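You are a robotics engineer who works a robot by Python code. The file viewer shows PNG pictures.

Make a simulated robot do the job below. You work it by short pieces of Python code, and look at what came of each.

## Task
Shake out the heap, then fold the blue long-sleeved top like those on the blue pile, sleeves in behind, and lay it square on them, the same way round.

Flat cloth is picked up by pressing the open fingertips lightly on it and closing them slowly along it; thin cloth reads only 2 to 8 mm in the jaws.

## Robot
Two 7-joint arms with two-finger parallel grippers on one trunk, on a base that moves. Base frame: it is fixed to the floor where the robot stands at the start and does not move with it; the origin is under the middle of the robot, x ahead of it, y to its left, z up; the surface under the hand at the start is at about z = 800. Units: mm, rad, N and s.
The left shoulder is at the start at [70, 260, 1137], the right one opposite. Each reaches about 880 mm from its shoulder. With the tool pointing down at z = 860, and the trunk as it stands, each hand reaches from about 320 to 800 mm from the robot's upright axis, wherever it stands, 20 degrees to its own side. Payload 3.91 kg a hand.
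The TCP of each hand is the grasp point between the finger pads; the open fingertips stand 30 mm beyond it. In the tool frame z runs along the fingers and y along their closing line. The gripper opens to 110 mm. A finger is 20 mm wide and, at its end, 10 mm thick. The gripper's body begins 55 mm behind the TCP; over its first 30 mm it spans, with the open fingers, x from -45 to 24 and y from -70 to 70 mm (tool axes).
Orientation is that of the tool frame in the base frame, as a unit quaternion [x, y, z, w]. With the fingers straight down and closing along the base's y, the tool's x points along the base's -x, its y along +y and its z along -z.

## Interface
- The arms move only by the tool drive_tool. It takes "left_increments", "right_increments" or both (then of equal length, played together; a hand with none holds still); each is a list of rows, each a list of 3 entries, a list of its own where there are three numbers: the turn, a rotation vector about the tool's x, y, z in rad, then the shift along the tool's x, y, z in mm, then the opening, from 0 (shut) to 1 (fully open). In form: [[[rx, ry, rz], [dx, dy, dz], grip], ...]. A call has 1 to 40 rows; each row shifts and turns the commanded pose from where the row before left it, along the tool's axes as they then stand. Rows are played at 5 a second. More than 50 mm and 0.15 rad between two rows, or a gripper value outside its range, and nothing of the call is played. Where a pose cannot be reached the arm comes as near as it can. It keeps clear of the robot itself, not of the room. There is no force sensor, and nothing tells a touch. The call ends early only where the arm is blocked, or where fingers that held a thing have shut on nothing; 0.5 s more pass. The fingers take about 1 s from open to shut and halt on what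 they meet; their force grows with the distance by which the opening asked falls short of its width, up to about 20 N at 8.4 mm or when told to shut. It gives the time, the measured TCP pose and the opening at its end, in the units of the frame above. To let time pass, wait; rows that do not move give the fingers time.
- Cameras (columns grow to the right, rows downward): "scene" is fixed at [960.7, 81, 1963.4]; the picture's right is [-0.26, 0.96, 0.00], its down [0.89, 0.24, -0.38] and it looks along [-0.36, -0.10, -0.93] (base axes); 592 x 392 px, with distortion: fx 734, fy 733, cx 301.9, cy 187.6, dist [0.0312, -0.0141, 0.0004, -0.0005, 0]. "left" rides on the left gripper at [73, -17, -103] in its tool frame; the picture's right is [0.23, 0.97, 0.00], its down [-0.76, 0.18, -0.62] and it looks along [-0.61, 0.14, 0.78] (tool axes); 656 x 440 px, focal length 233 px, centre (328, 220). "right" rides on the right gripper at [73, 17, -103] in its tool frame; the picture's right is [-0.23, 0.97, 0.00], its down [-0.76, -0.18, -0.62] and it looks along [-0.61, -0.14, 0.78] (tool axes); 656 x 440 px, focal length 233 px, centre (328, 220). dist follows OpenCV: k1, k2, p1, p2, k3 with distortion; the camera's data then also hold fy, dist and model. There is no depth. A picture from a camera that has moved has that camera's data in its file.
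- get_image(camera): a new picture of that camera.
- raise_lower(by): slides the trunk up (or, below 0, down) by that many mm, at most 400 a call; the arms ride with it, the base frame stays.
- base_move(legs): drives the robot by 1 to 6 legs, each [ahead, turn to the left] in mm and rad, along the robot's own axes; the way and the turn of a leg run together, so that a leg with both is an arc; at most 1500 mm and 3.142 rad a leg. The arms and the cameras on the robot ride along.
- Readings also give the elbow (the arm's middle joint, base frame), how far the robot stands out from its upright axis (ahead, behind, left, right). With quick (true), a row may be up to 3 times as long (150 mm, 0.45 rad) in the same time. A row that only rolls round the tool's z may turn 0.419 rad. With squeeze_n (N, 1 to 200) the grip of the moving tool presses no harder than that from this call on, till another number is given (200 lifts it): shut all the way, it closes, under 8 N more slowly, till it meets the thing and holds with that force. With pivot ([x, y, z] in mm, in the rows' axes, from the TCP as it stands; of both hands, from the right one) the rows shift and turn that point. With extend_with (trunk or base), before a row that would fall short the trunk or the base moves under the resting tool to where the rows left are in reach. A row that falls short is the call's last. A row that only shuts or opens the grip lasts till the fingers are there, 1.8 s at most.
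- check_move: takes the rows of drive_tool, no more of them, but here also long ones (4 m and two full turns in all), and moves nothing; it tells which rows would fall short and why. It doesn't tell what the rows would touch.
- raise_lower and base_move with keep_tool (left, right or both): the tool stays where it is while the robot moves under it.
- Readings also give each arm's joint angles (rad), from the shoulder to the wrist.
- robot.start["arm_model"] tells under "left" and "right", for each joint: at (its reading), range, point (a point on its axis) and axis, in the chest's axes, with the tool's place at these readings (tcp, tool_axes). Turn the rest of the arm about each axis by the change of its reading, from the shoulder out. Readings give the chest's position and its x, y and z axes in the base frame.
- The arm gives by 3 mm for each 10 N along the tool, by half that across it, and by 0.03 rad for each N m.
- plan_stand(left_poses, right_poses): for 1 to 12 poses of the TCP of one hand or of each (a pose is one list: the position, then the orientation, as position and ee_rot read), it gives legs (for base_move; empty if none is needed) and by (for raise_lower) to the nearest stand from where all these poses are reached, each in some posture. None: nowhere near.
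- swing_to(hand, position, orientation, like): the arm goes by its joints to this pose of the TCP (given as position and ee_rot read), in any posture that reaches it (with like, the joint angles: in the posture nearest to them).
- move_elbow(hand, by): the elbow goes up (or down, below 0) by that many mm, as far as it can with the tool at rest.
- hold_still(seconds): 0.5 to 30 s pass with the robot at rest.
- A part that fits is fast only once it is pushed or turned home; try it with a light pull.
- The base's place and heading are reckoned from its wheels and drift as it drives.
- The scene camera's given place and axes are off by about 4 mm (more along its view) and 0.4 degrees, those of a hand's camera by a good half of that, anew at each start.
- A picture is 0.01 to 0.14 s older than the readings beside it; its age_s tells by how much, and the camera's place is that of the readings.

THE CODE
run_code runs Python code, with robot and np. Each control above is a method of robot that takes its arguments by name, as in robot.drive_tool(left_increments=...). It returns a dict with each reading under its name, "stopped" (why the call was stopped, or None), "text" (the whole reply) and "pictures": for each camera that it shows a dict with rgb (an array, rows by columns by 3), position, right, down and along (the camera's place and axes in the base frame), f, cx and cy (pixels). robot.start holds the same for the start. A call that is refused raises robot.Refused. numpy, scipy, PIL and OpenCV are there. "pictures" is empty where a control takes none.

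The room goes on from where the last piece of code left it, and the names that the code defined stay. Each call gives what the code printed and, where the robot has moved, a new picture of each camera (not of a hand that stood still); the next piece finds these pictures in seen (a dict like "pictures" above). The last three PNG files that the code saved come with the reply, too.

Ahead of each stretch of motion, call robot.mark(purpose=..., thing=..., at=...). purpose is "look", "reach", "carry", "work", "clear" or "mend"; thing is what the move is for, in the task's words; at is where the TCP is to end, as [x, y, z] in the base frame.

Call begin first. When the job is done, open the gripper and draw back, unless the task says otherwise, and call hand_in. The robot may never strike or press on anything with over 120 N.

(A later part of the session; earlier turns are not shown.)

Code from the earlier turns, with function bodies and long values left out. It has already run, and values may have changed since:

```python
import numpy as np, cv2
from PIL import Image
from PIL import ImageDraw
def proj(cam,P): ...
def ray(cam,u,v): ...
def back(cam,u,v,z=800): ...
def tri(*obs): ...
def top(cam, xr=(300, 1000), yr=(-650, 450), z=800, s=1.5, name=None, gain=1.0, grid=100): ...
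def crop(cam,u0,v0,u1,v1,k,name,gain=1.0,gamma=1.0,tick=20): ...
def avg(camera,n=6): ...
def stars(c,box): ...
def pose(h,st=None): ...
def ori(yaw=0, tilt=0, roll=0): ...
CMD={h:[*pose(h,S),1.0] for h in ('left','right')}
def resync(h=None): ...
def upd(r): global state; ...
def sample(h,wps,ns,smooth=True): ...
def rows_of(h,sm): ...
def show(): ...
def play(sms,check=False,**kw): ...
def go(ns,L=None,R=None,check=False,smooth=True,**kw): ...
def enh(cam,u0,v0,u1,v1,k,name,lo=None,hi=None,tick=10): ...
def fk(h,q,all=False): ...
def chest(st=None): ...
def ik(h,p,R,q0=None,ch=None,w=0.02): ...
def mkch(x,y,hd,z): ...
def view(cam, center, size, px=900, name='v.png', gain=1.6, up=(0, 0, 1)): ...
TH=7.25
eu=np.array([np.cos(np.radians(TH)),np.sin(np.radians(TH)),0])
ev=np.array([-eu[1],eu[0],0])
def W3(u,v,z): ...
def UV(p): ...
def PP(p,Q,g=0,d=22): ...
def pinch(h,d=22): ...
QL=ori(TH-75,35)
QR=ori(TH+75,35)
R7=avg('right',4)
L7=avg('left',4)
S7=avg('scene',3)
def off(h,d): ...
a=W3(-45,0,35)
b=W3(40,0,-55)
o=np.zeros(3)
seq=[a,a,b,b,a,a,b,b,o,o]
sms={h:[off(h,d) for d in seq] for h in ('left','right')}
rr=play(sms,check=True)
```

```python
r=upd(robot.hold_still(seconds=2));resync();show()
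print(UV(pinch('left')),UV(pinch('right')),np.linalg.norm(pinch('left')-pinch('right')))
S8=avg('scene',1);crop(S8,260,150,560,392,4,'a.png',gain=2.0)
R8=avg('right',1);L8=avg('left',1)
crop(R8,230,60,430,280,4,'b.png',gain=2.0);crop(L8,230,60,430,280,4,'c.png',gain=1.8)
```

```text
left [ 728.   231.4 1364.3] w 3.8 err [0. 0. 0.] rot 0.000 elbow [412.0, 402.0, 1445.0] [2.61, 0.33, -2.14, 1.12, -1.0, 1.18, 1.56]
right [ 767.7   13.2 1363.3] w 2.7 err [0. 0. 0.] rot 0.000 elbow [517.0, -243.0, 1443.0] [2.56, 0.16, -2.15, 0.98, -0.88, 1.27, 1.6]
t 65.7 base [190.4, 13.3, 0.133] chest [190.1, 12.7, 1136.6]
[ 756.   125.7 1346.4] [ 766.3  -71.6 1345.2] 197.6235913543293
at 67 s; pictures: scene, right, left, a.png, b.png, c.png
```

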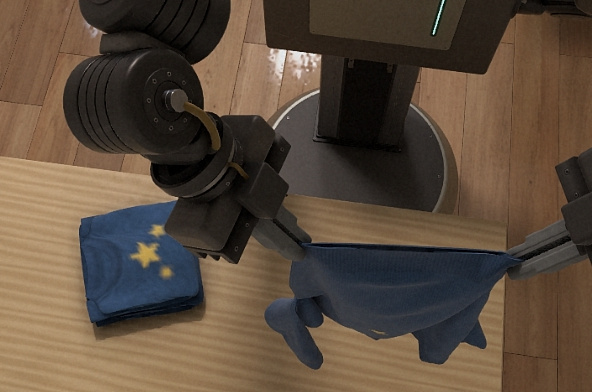

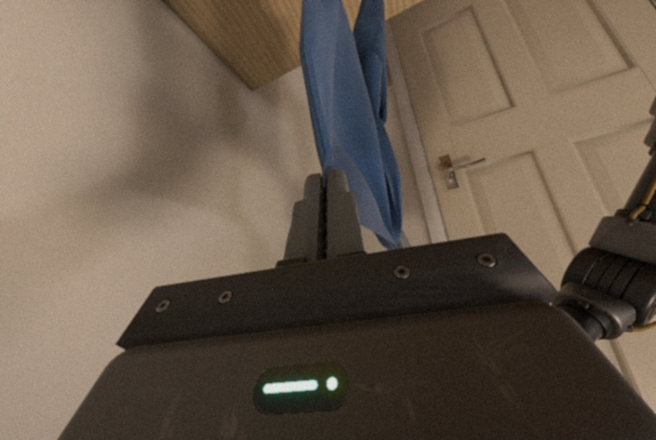

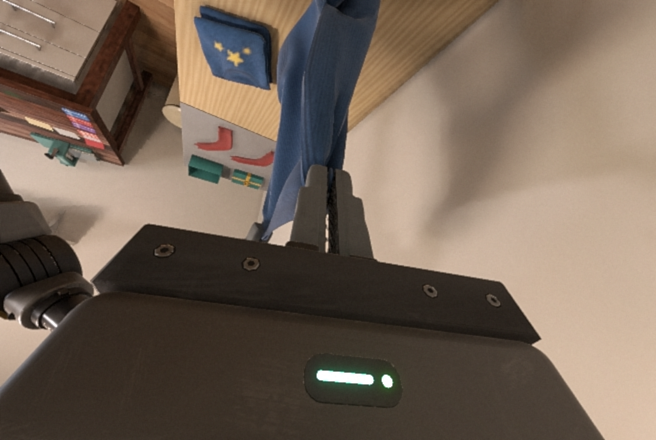

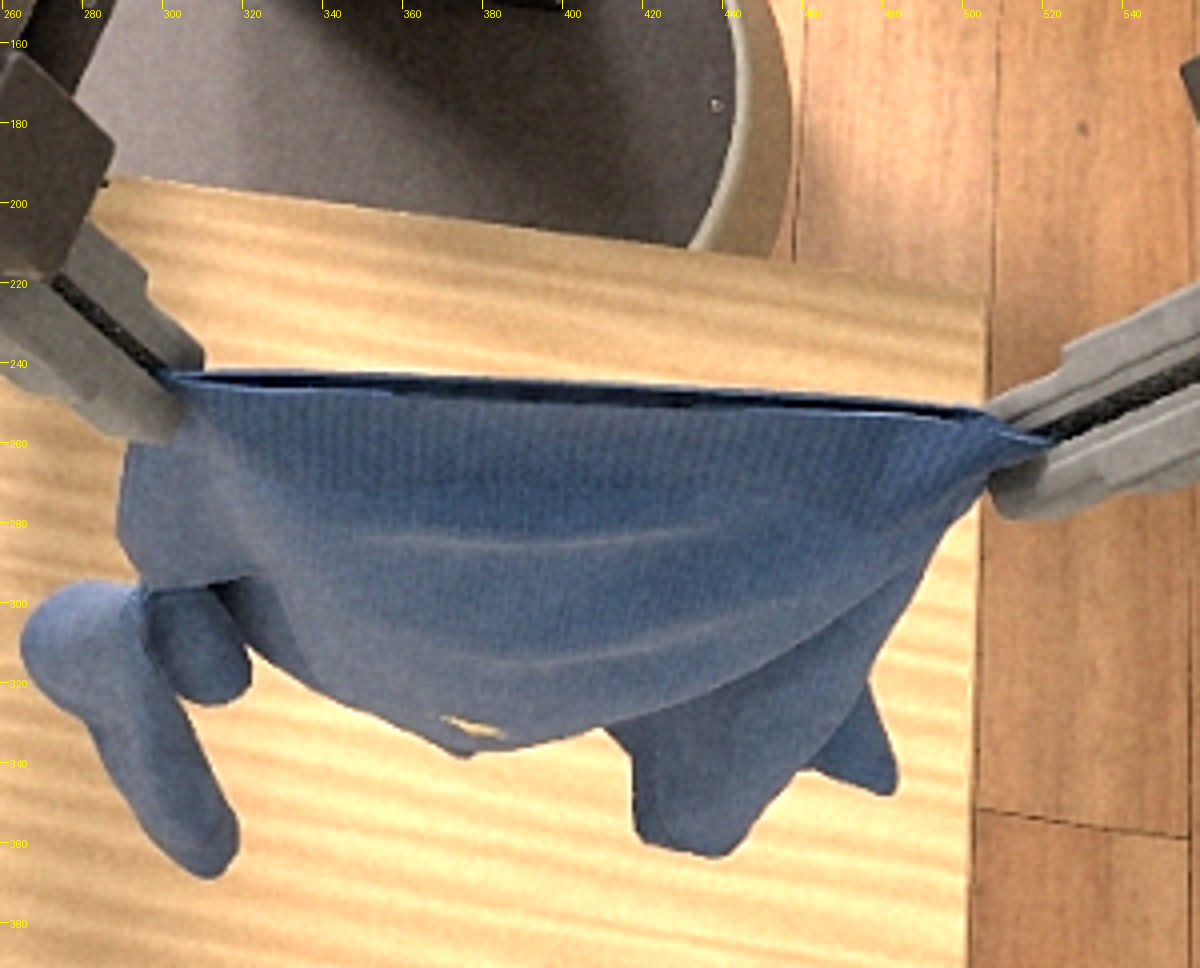

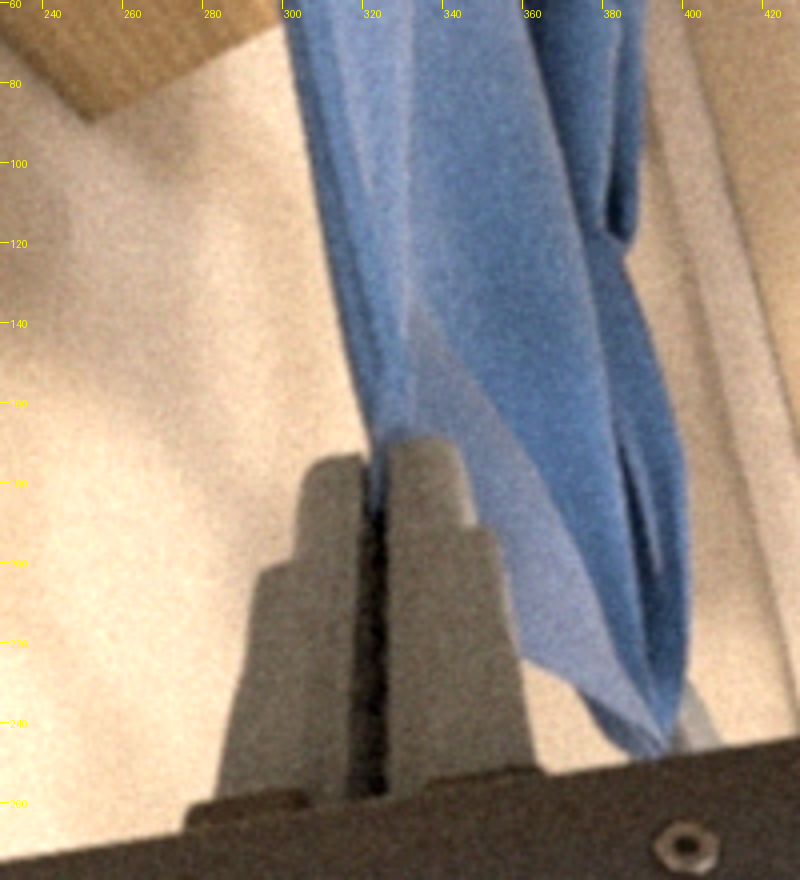

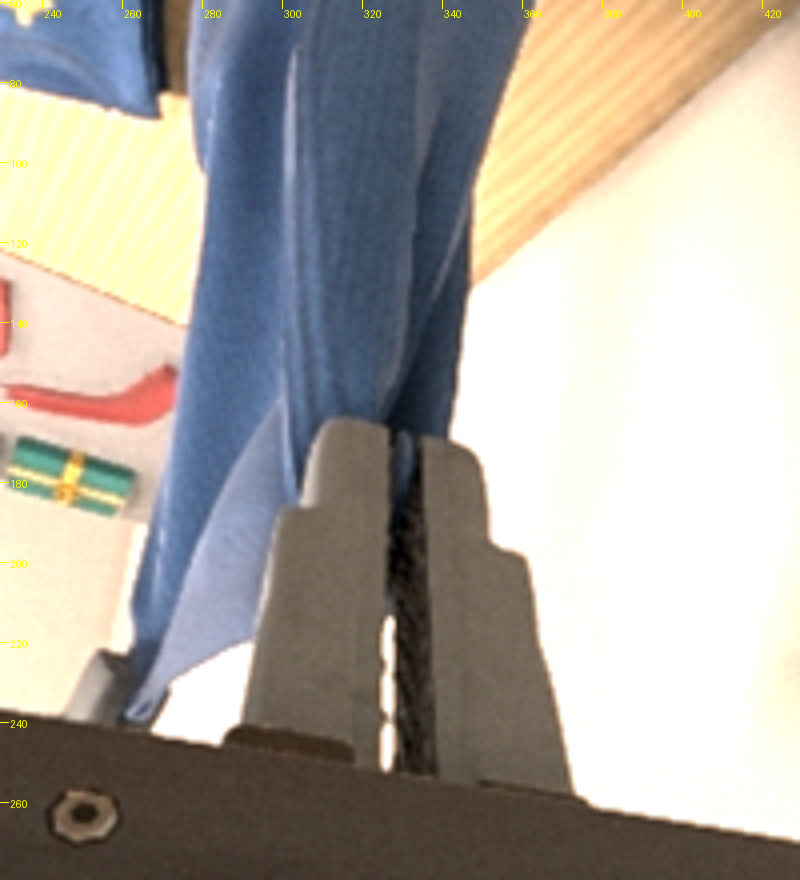

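```python
def both(u,z,half,vc,yaw,tilt,g=0,d=22):
    return PP(W3(u,vc+half,z),ori(TH-yaw,tilt),g,d),PP(W3(u,vc-half,z),ori(TH+yaw,tilt),g,d)
pts=[both(570,1270,97,10,75,35),both(560,1200,97,10,75,35),both(680,1070,97,10,73,33),both(810,940,97,10,70,30),both(895,825,97,10,65,28)]
WL=[p[0] for p in pts];WR=[p[1] for p in pts];ns=[9,4,6,6,7]
rr=go(ns,L=WL,R=WR,check=True)
```

```text
rows 32 max 34 mm 0.02 rad: every row is in reach
at 68 s; pictures: scene
```

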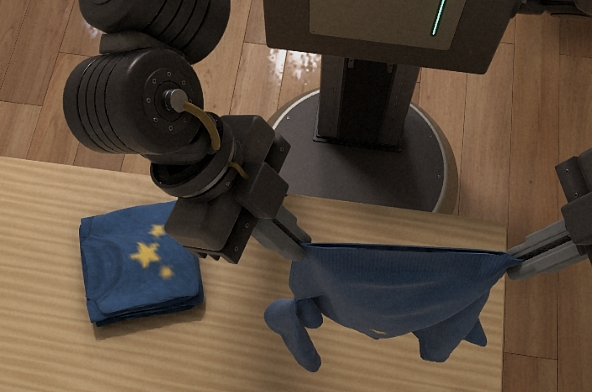

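```python
robot.mark(purpose='carry',thing='the blue top, laid face down on the table',at=WL[-1][0].tolist())
r=go(ns,L=WL,R=WR);show()
def topuv(cam,ur=(440,940),vr=(-300,330),z=803,s=2,name='a.png',gain=1.6,grid=50,marks=()):
    us=np.arange(ur[1],ur[0],-1/s); vs=np.arange(vr[1],vr[0],-1/s)
    U,V=np.meshgrid(us,vs,indexing='ij')
    P=U[...,None]*eu+V[...,None]*ev+[0,0,z]
    uv=proj(cam,P).astype(np.float32)
    o=np.clip(cv2.remap(cam['rgb'],uv[...,0],uv[...,1],cv2.INTER_CUBIC)*float(gain),0,255).astype(np.uint8)
    I=Image.fromarray(o); D=ImageDraw.Draw(I,'RGBA')
    for x in range(int(np.ceil(ur[0]/grid))*grid,int(ur[1])+1,grid):
        r=(ur[1]-x)*s; D.line([(0,r),(I.width,r)],fill=(255,255,255,50)); D.text((2,r),str(x),fill=(255,0,0))
    for y in range(int(np.ceil(vr[0]/grid))*grid,int(vr[1])+1,grid):
        c=(vr[1]-y)*s; D.line([(c,0),(c,I.height)],fill=(255,255,255,50)); D.text((c+2,2),str(y),fill=(255,0,0))
    for m in marks:
        c=(vr[1]-m[1])*s;r=(ur[1]-m[0])*s; D.ellipse([c-4,r-4,c+4,r+4],outline=(255,0,0))
    if name: I.save(name)
    return I
S9=avg('scene',6);topuv(S9)
```

```text
left [870.3 228.2 845.1] w 3.8 err [1.5 0.4 0.7] rot 0.003 elbow [583.0, 409.0, 1158.0] [1.66, 0.29, -2.11, 1.1, -0.64, 0.4, 1.46]
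right [898.8  16.6 845.2] w 3.0 err [ 3.1 -0.2  0.8] rot 0.010 elbow [672.0, -241.0, 1156.0] [1.66, 0.21, -2.1, 1.06, -0.63, 0.39, 1.51]
t 74.9 base [190.4, 13.3, 0.133] chest [189.9, 12.8, 1139.0]
at 75 s; pictures: scene, right, left, a.png
```

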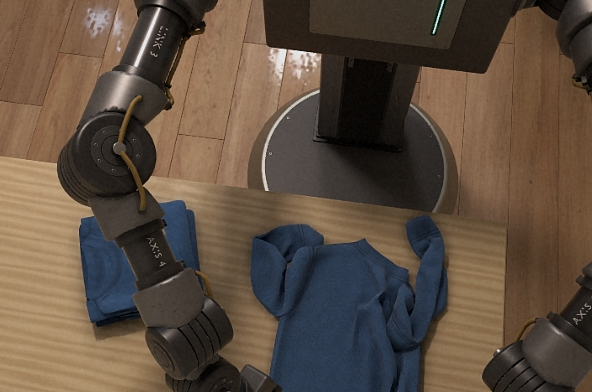

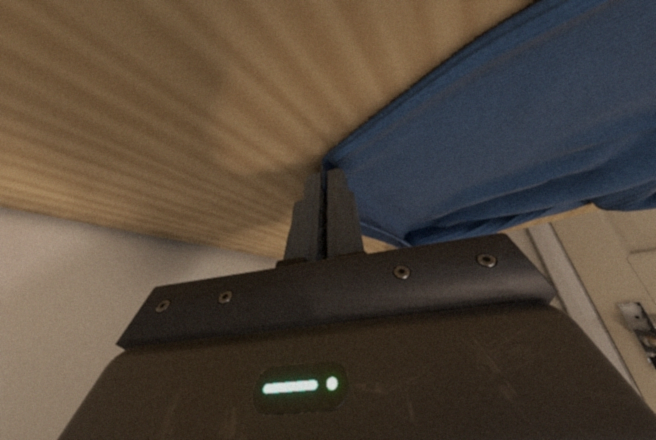

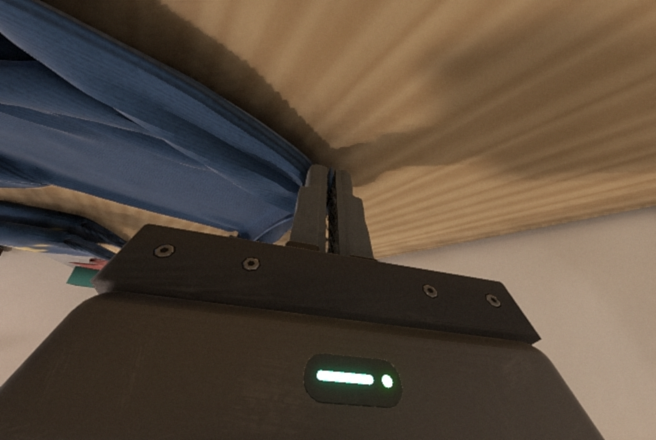

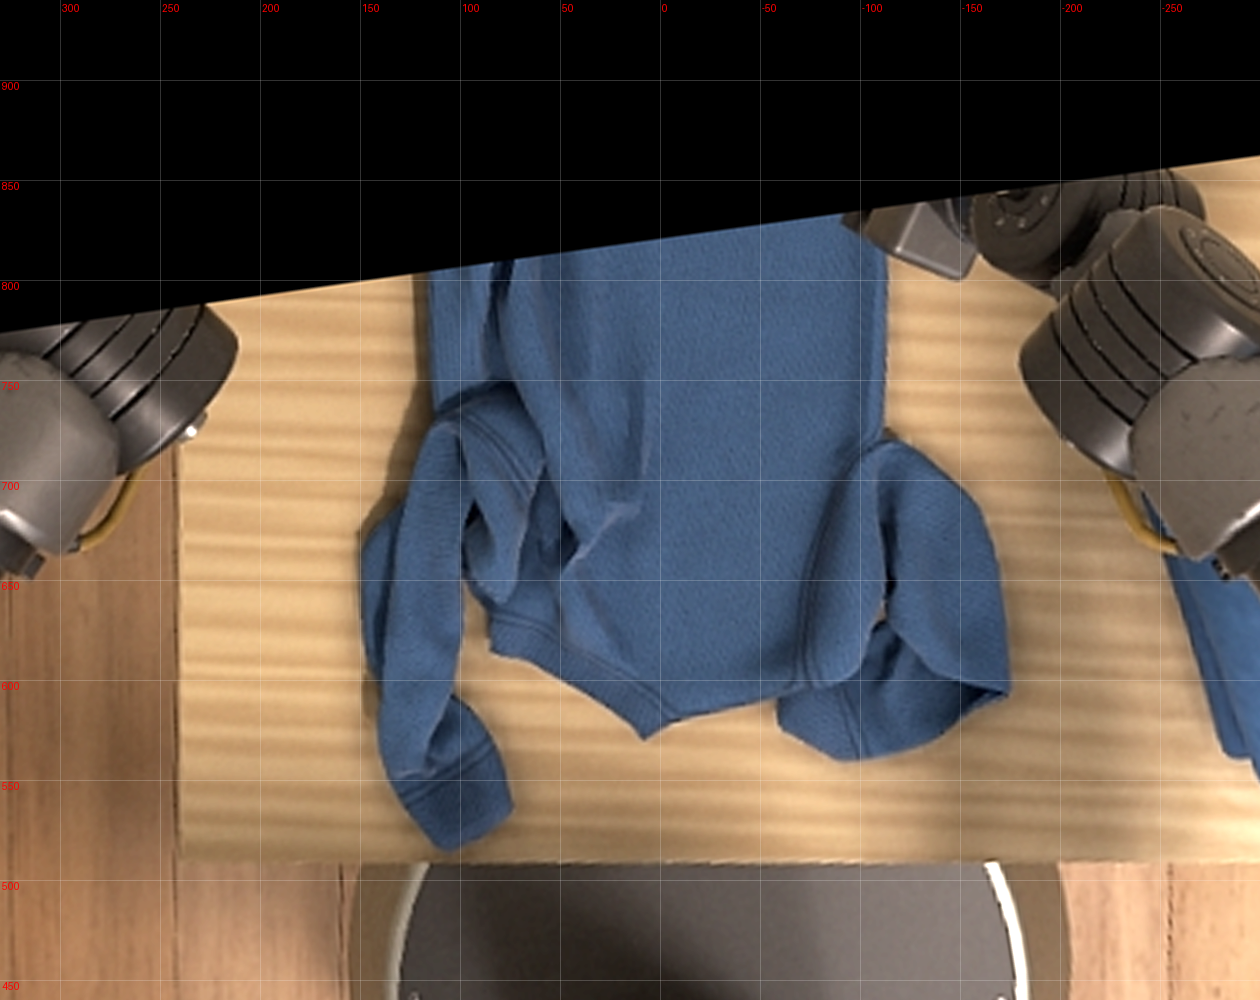

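```python
resync()
robot.mark(purpose='clear',thing='hem of the blue top',at=W3(905,107,880).tolist())
a=both(900,815,97,10,65,28,0.0);b=both(905,815,97,10,65,28,0.35);c_=both(900,875,110,10,62,25,0.4)
WL=[a[0],b[0],c_[0],(W3(640,190,960),ori(TH-50,10),0.45)]
WR=[a[1],b[1],c_[1],(W3(620,-150,960),ori(TH+50,10),0.45)]
ns=[2,3,3,10]
rr=go(ns,L=WL,R=WR,check=True)
if 'every row' in rr['text']:
    r=go(ns[:3],L=WL[:3],R=WR[:3])
    robot.mark(purpose='reach',thing='shoulders of the blue top',at=W3(630,100,831).tolist())
    r=go(ns[3:],L=WL[3:],R=WR[3:]);show()
    S9=avg('scene',6);L9=avg('left',6);R9=avg('right',6);topuv(S9);topuv(L9,name='b.png',z=810);topuv(R9,name='c.png',gain=2)
```

```text
rows 18 max 39 mm 0.04 rad: every row is in reach
left [610.5 269.2 959.7] w 47.9 err [-0.4 -0.  -0.3] rot 0.002 elbow [487.0, 508.0, 1294.0] [2.11, 0.61, -2.02, 2.23, -1.07, 0.15, 2.3]
right [634.2 -69.8 960.2] w 50.5 err [0.2 0.8 0.2] rot 0.006 elbow [623.0, -331.0, 1300.0] [2.08, 0.44, -1.94, 2.26, -1.08, 0.12, 2.51]
t 80.5 base [190.4, 13.3, 0.133] chest [189.9, 12.9, 1137.9]
at 80 s; pictures: scene, right, left, a.png, b.png, c.png
```

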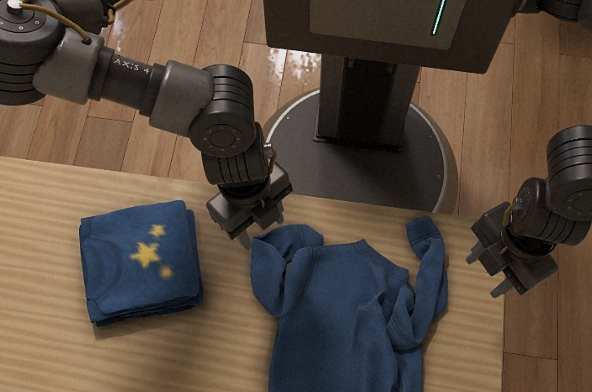

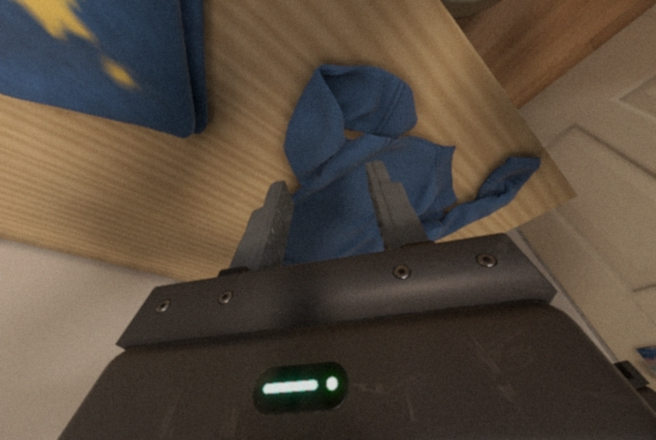

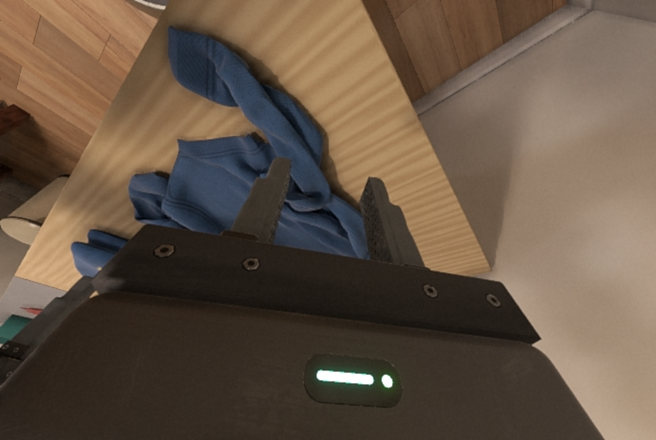

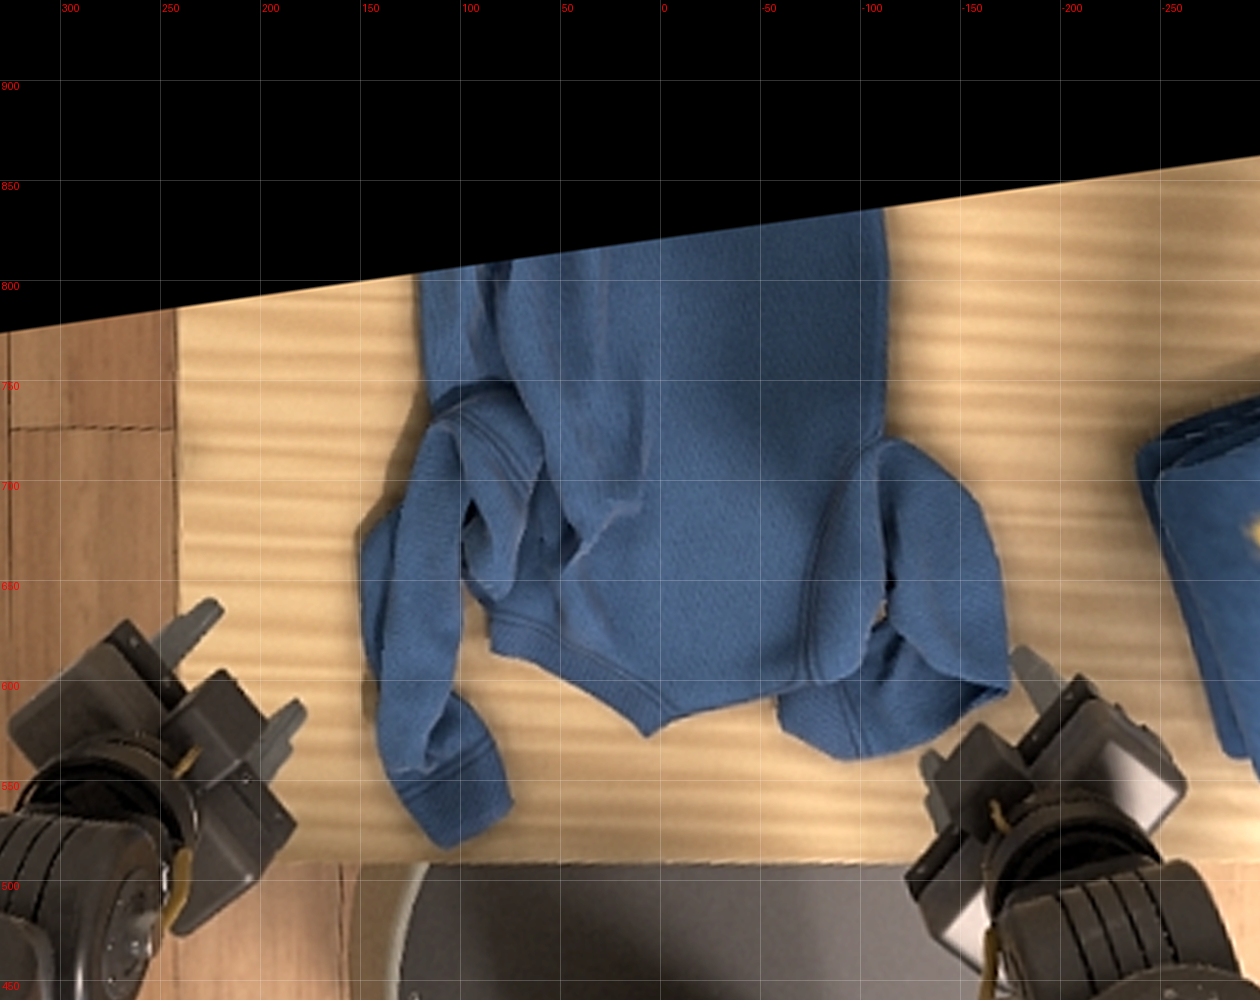

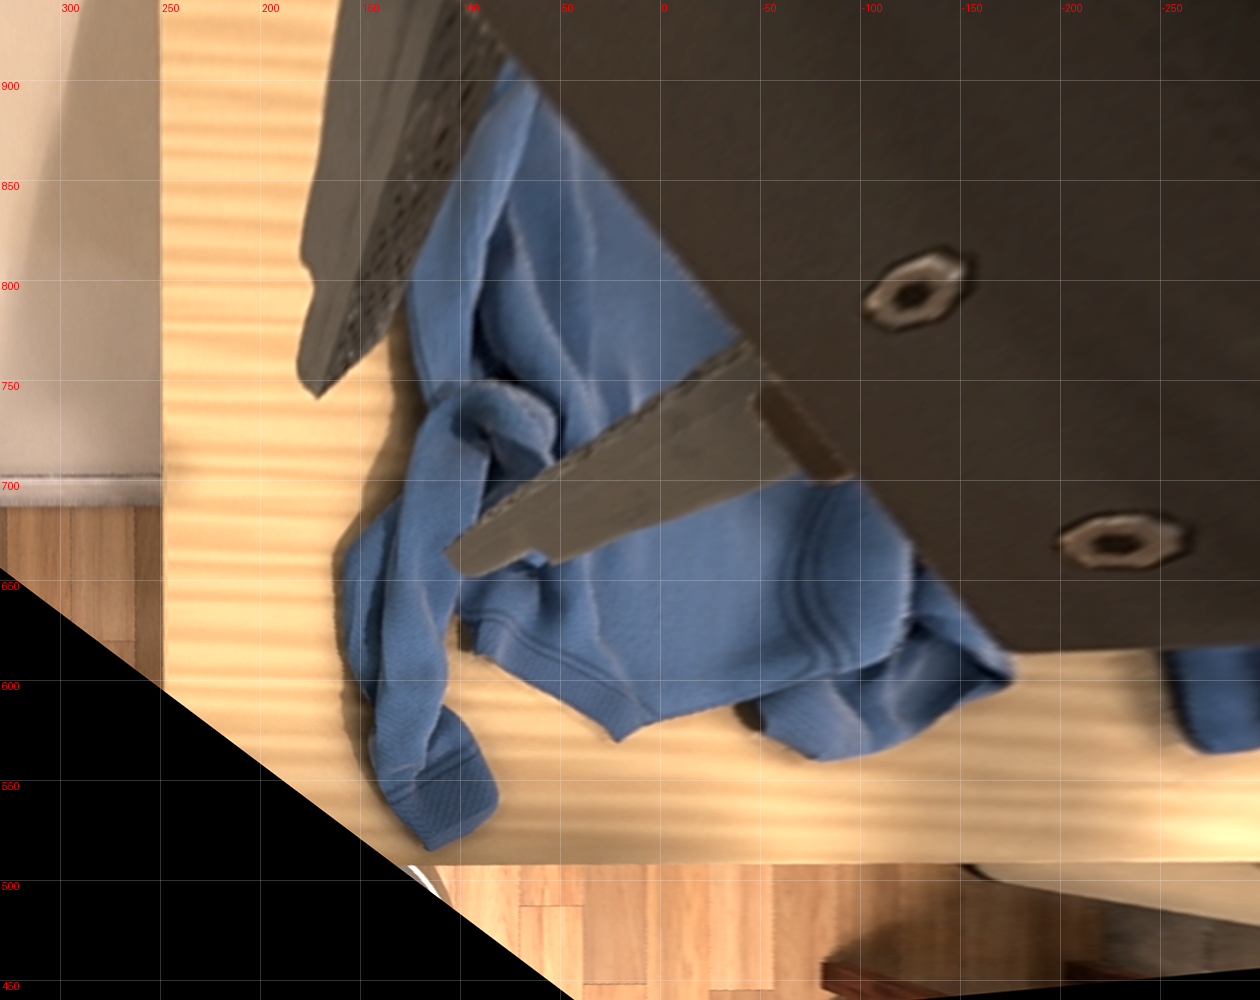

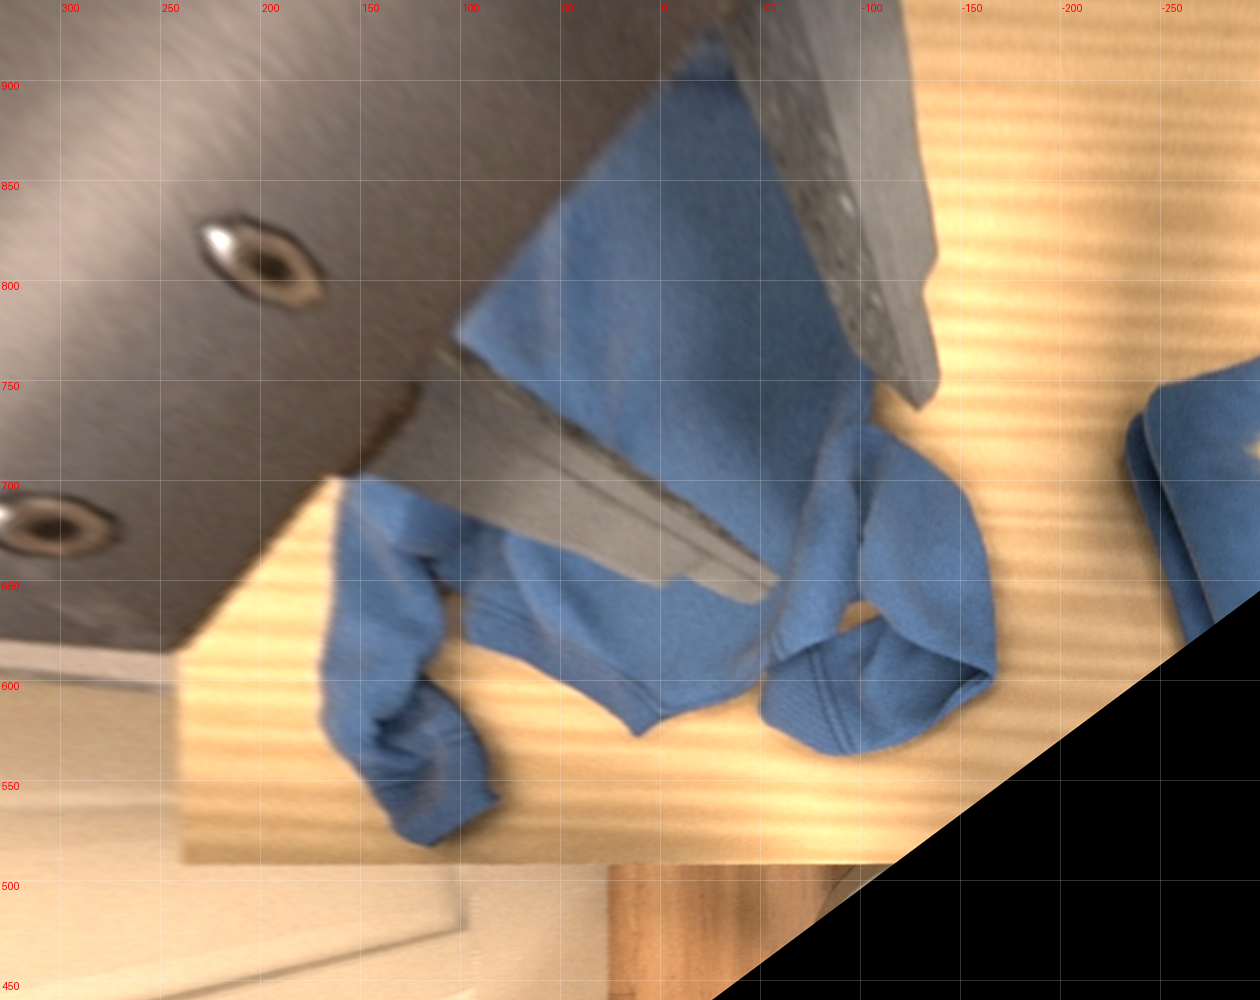

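```python
S9=avg('scene',16);L9=avg('left',16)
enh(S9,340,225,460,365,8,'a.png');enh(L9,170,110,370,260,6,'b.png');
topuv(S9,ur=(540,780),vr=(-190,170),s=3.5,name='c.png',gain=2.2,grid=20,z=808)
```

```text
at 80 s; pictures: a.png, b.png, c.png
```

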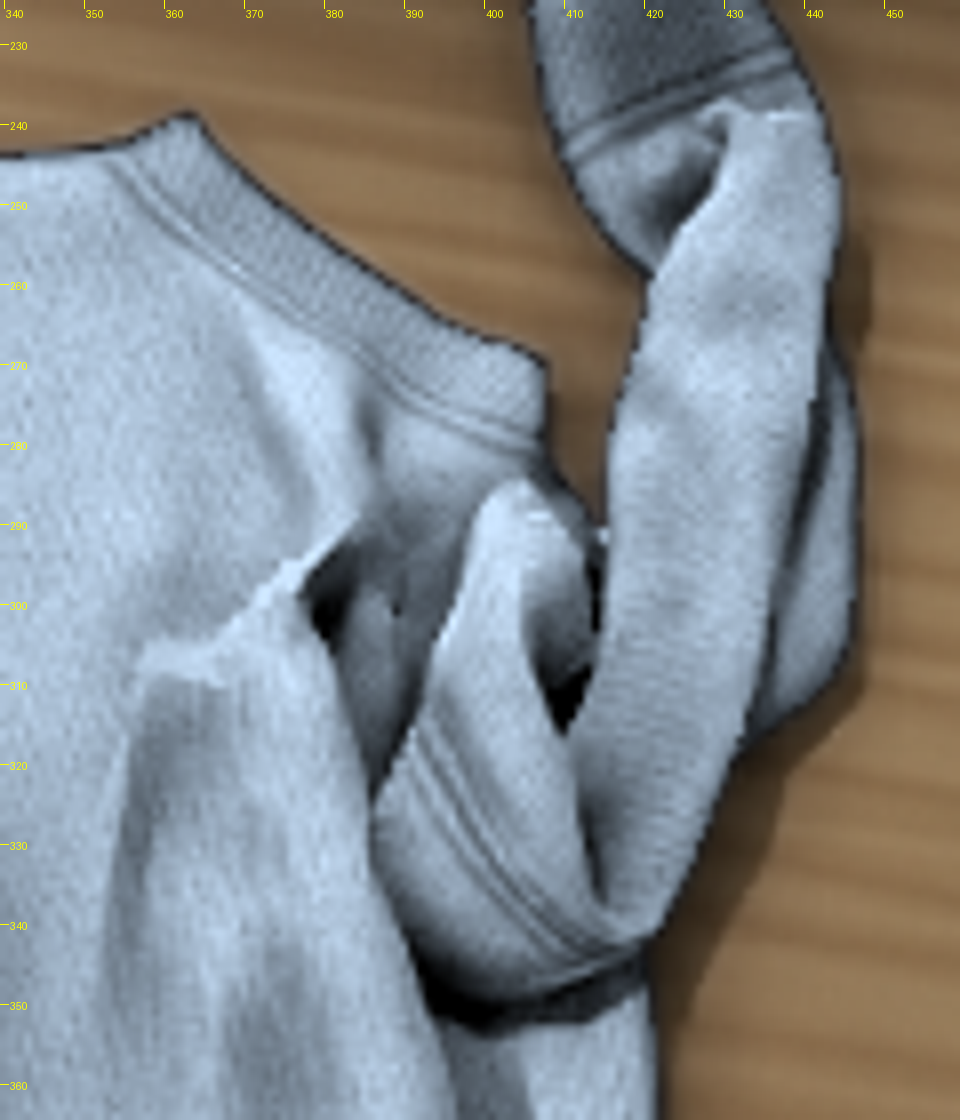

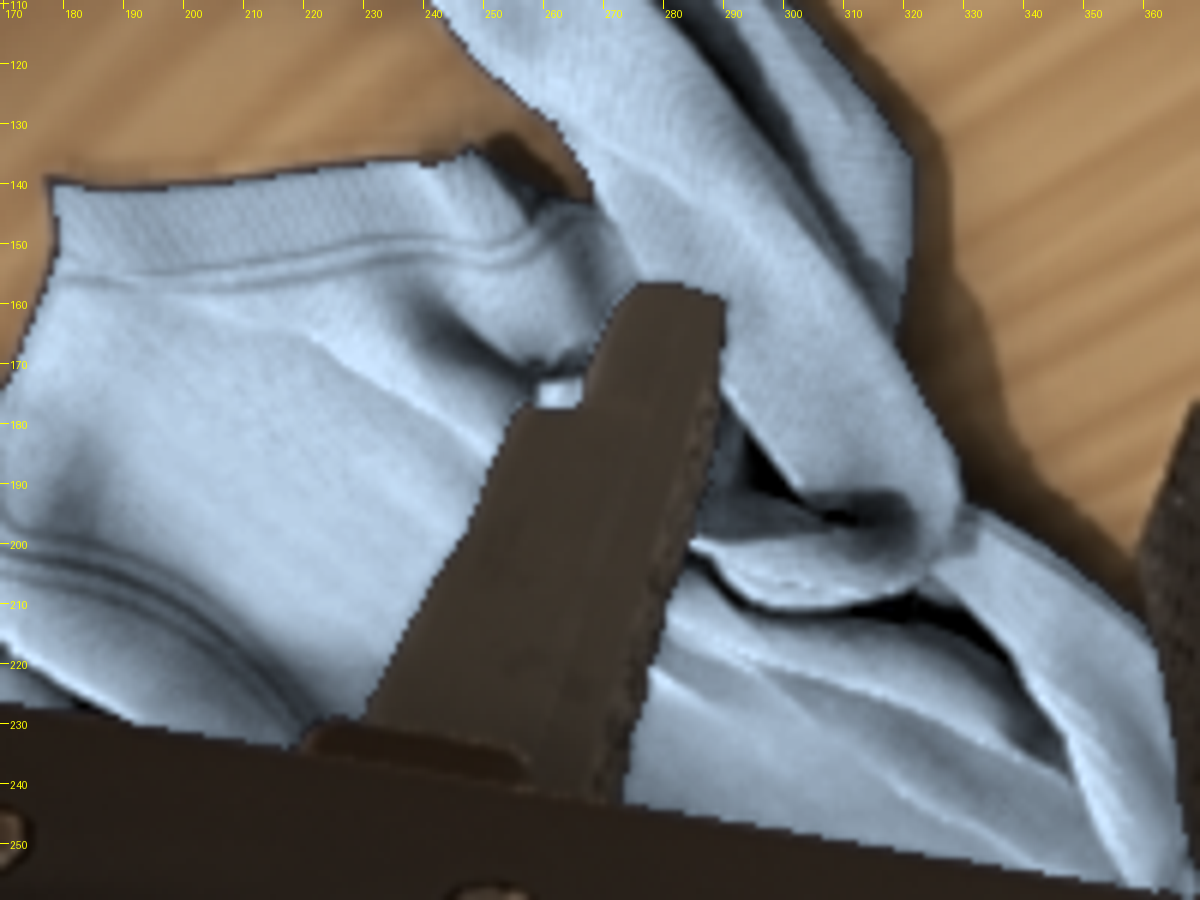

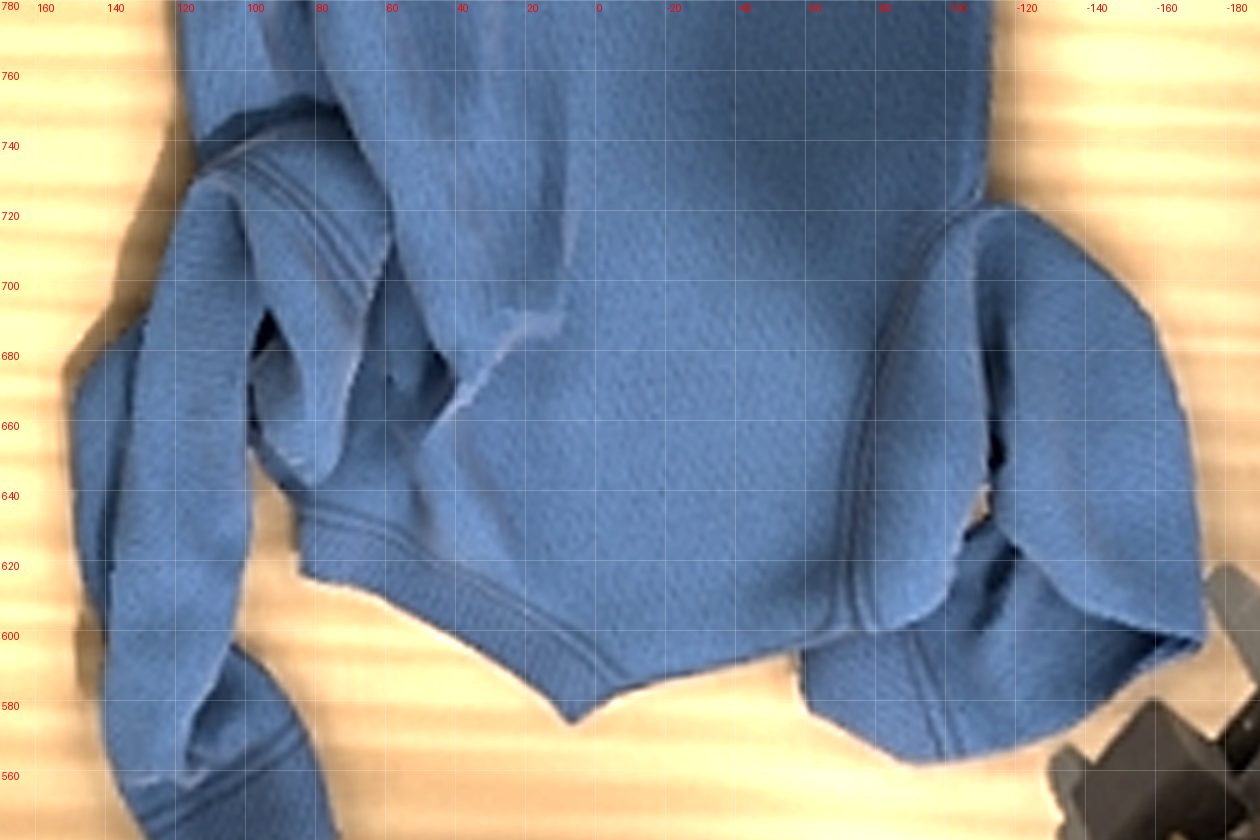

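```python
resync()
def TP(u,v,ztip,yaw,g,tilt=0):
    Q=ori(TH+yaw,tilt); return (W3(u,v,ztip)-Q.apply([0,0,30]),Q,g)
WL=[TP(545,103,835,-63,0.42),TP(543,102,799.5,-63,0.42)]
WR=[TP(604,-152,845,45,0.5),TP(604,-152,801,45,0.5)]
rr=go([7,4],L=WL,R=WR,check=True)
if 'every row' in rr['text']:
    robot.mark(purpose='reach',thing='sleeves of the blue top',at=WL[-1][0].tolist())
    r=go([7,4],L=WL,R=WR);show()
    La=avg('left',2);Ra=avg('right',2)
    r=go([6,1],L=[(None,None,0)]*2,R=[(None,None,0)]*2);show()
    Lb=avg('left',2);Rb=avg('right',2)
    def quad(cs,name,gain=1.7):
        Image.fromarray(np.clip(np.vstack([np.hstack([c['rgb'][90:270,210:450] for c in cs[i:i+2]]) for i in range(0,len(cs),2)])*gain,0,255).astype(np.uint8)).resize((480*3,90*3*len(cs)),Image.BICUBIC).save(name)
    quad([La,Ra,Lb,Rb],'a.png')
```

```text
rows 11 max 30 mm 0.06 rad: every row is in reach
left [526.  168.6 832.7] w 47.9 err [ 0.2 -1.1  3.2] rot 0.011 elbow [589.0, 361.0, 1215.0] [1.81, 0.16, -2.08, 2.31, -1.07, -0.13, 2.53]
right [617.4 -74.4 832.8] w 53.6 err [-1.   0.2  1.8] rot 0.005 elbow [662.9, -275.0, 1213.0] [1.81, 0.3, -2.09, 2.15, -1.06, -0.04, 2.57]
t 83.1 base [190.4, 13.3, 0.133] chest [189.1, 12.6, 1138.8]
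left [526.6 168.7 832.7] w 8.7 err [ 0.8 -1.   3.2] rot 0.007 elbow [589.0, 361.0, 1215.0] [1.81, 0.16, -2.07, 2.31, -1.07, -0.12, 2.52]
right [617.8 -74.3 832.8] w 8.7 err [-0.6  0.3  1.8] rot 0.001 elbow [663.0, -274.0, 1213.0] [1.82, 0.3, -2.09, 2.15, -1.07, -0.04, 2.56]
t 90.6 base [190.4, 13.3, 0.133] chest [189.4, 12.6, 1138.5]
at 91 s; pictures: scene, right, left, a.png
```

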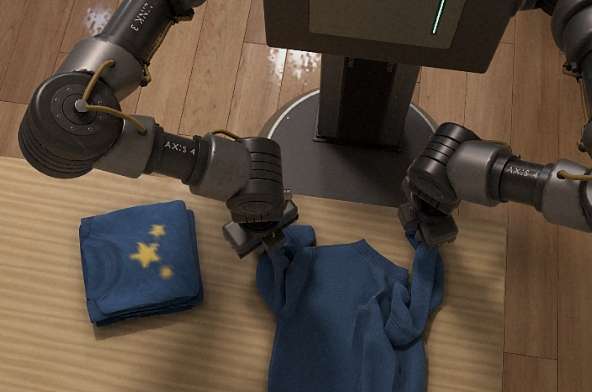

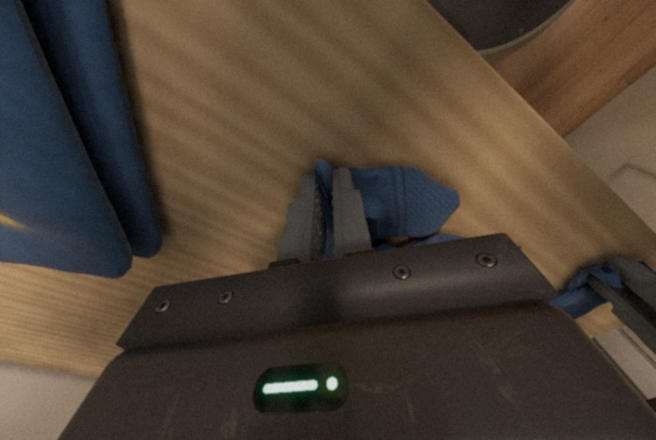

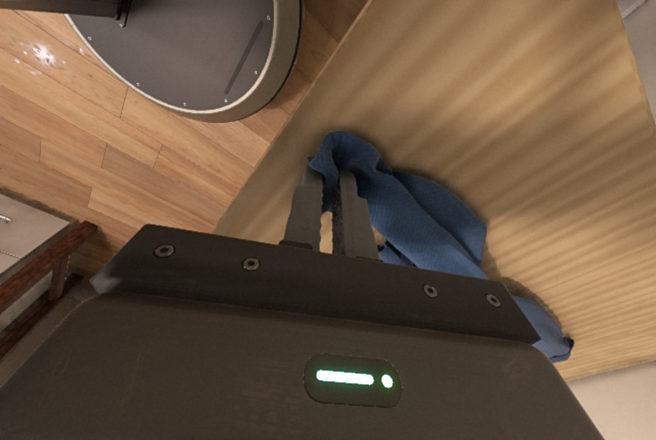

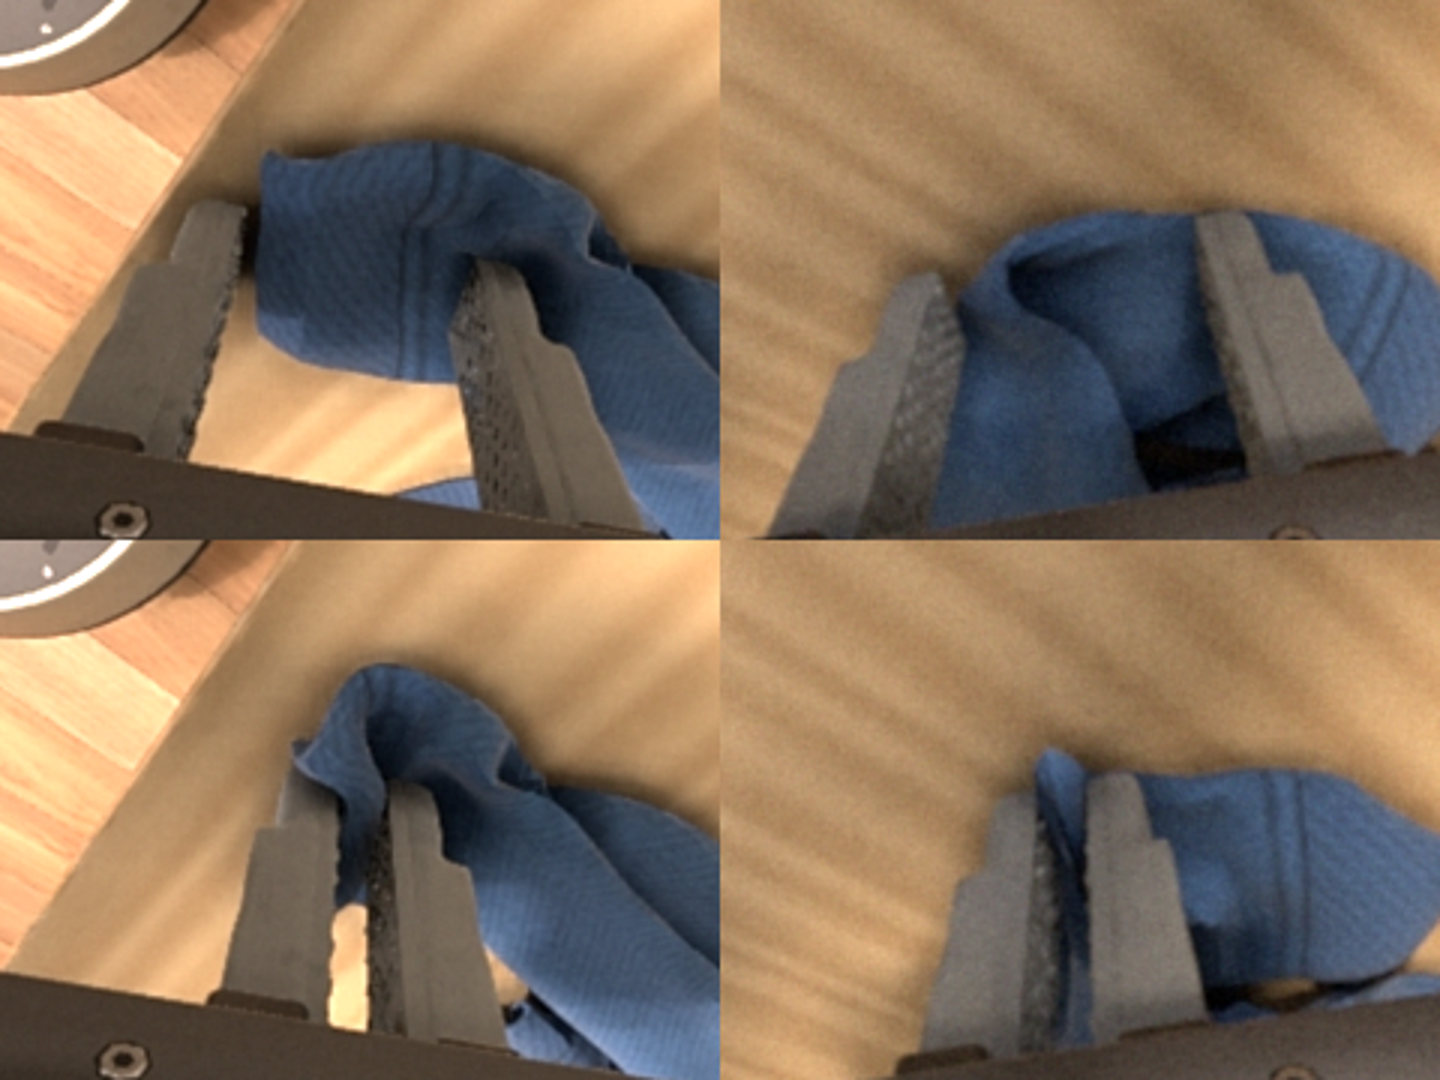

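```python
WL=[TP(560,150,860,-80,0),TP(630,300,870,-115,0),TP(730,362,835,-150,0)]
WR=[TP(610,-160,830,50,0),TP(660,-200,835,70,0),TP(735,-222,825,90,0)]
ns=[4,6,6]
rr=go(ns,L=WL,R=WR,check=True)
if 'every row' in rr['text']:
    robot.mark(purpose='work',thing='spread the sleeves of the blue top',at=WL[-1][0].tolist())
    r=go(ns,L=WL,R=WR);show()
    S10=avg('scene',6);topuv(S10,vr=(-300,400),s=1.8)
```

```text
rows 16 max 32 mm 0.13 rad: every row is in reach
left [678.5 451.4 864.5] w 3.4 err [ 0.   0.2 -0.5] rot 0.005 elbow [480.0, 552.0, 1214.0] [1.89, 0.74, -2.18, 1.66, -1.17, 0.2, -0.17]
right [ 757.  -127.1  854.6] w 4.9 err [-0.1  0.4 -0.4] rot 0.005 elbow [653.0, -312.0, 1231.0] [1.88, 0.39, -2.21, 1.7, -1.02, 0.22, 1.29]
t 94.3 base [190.4, 13.3, 0.133] chest [190.2, 13.1, 1138.0]
at 94 s; pictures: scene, right, left, a.png
```

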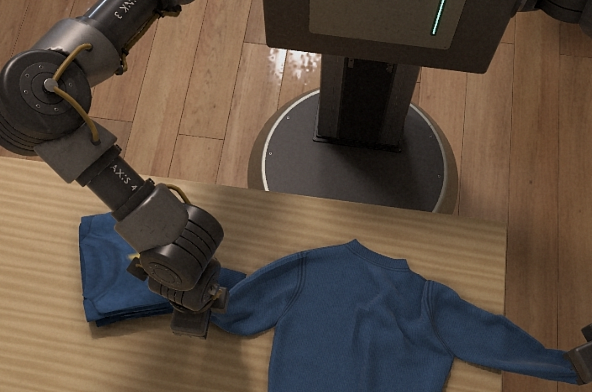

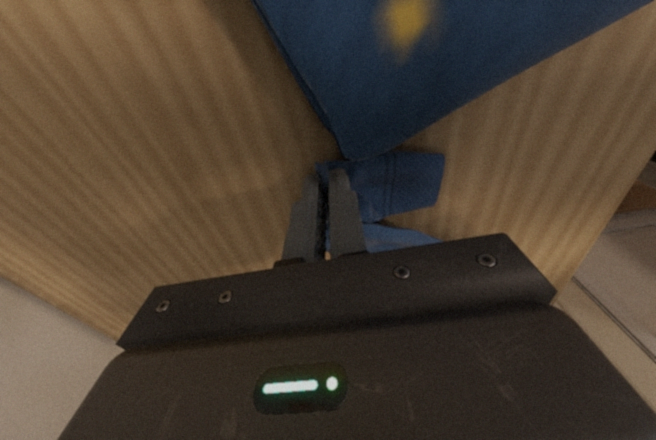

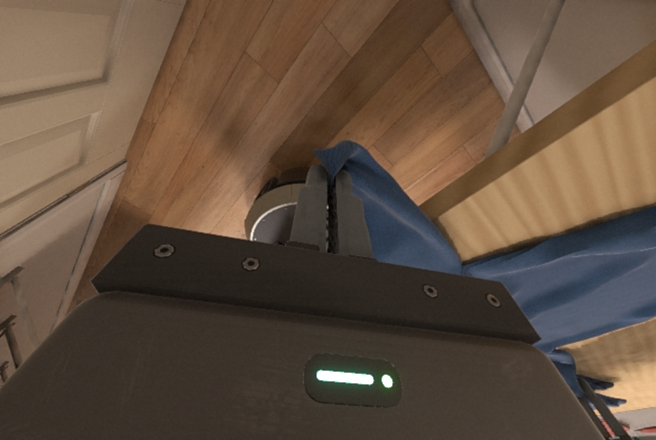

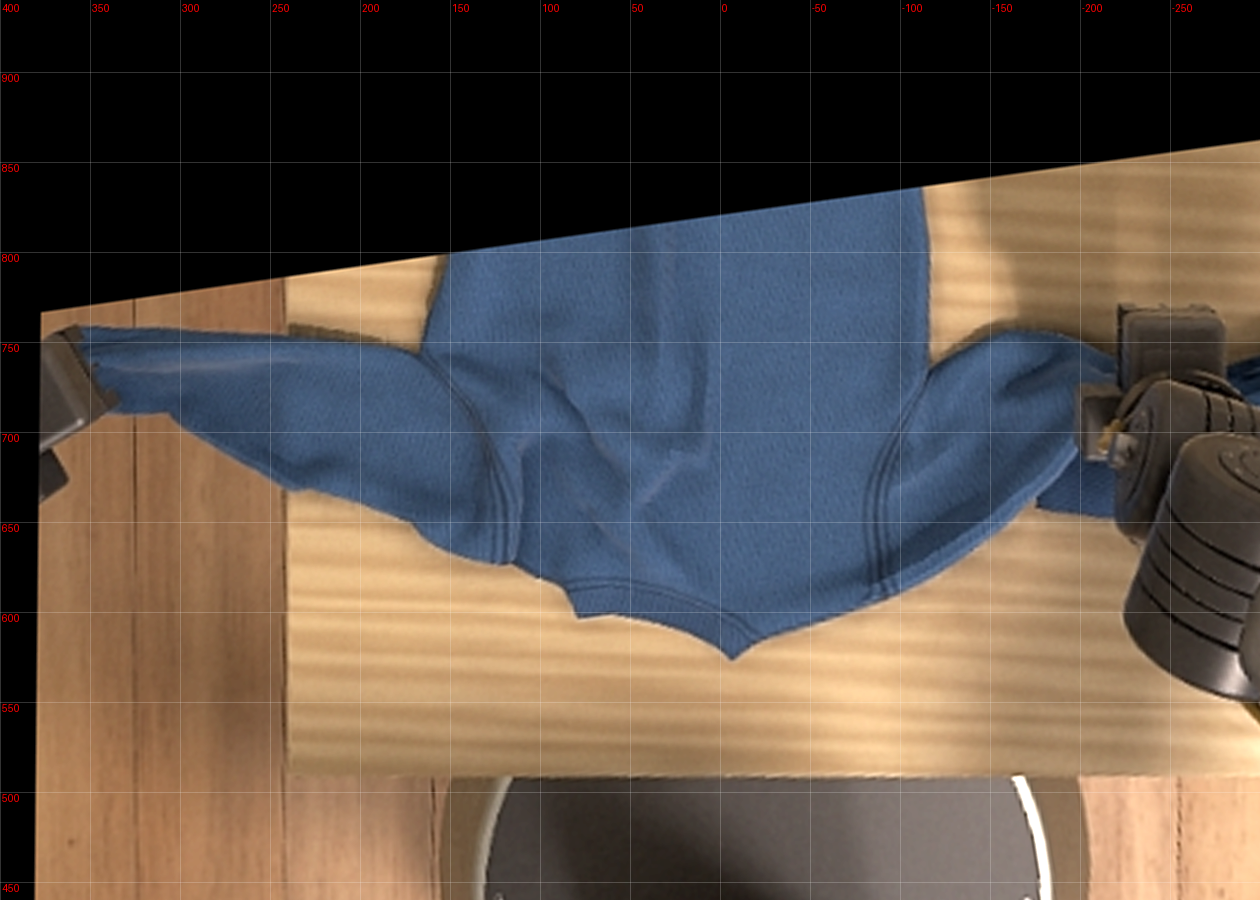

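```python
WL=[TP(820,290,850,-165,0),TP(868,226,812,-170,0),TP(868,226,814,-170,0.3),TP(850,222,870,-165,0.36)]
WR=[TP(748,-216,815,90,0),TP(760,-208,809,90,0),TP(760,-208,811,90,0.3),TP(745,-195,875,95,0.36)]
ns=[4,4,3,3]
rr=go(ns,L=WL,R=WR,check=True)
if 'every row' in rr['text']:
    robot.mark(purpose='clear',thing='sleeves of the blue top',at=WL[-1][0].tolist())
    r=go(ns,L=WL,R=WR)
    WL=[TP(645,160,880,-112,0.38)];WR=[TP(635,-118,880,118,0.38)]
    robot.mark(purpose='reach',thing='shoulders of the blue top',at=W3(645,150,832).tolist())
    r=go([8],L=WL,R=WR);show()
    S10=avg('scene',6);L10=avg('left',6);R10=avg('right',6);topuv(S10,vr=(-300,400),s=1.8)
    topuv(L10,ur=(540,780),vr=(0,280),s=3,name='b.png',grid=20,z=806);topuv(R10,ur=(540,780),vr=(-240,40),s=3,name='c.png',gain=2.2,grid=20,z=806)
```

```text
rows 14 max 35 mm 0.08 rad: every row is in reach
Traceback (most recent call last):
  File "code36", line 11, in <module>
    r=go([8],L=WL,R=WR);show()
  File "code6", line 53, in go
    return play(sms,check,**kw)
  File "code6", line 45, in play
    r=upd(robot.drive_tool(**args,**kw))
          ~~~~~~~~~~~~~~~~^^^^^^^^^^^^^
Refused: row 4 steps farther than a row can; nothing moved
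at 99 s; pictures: scene, right, left
```

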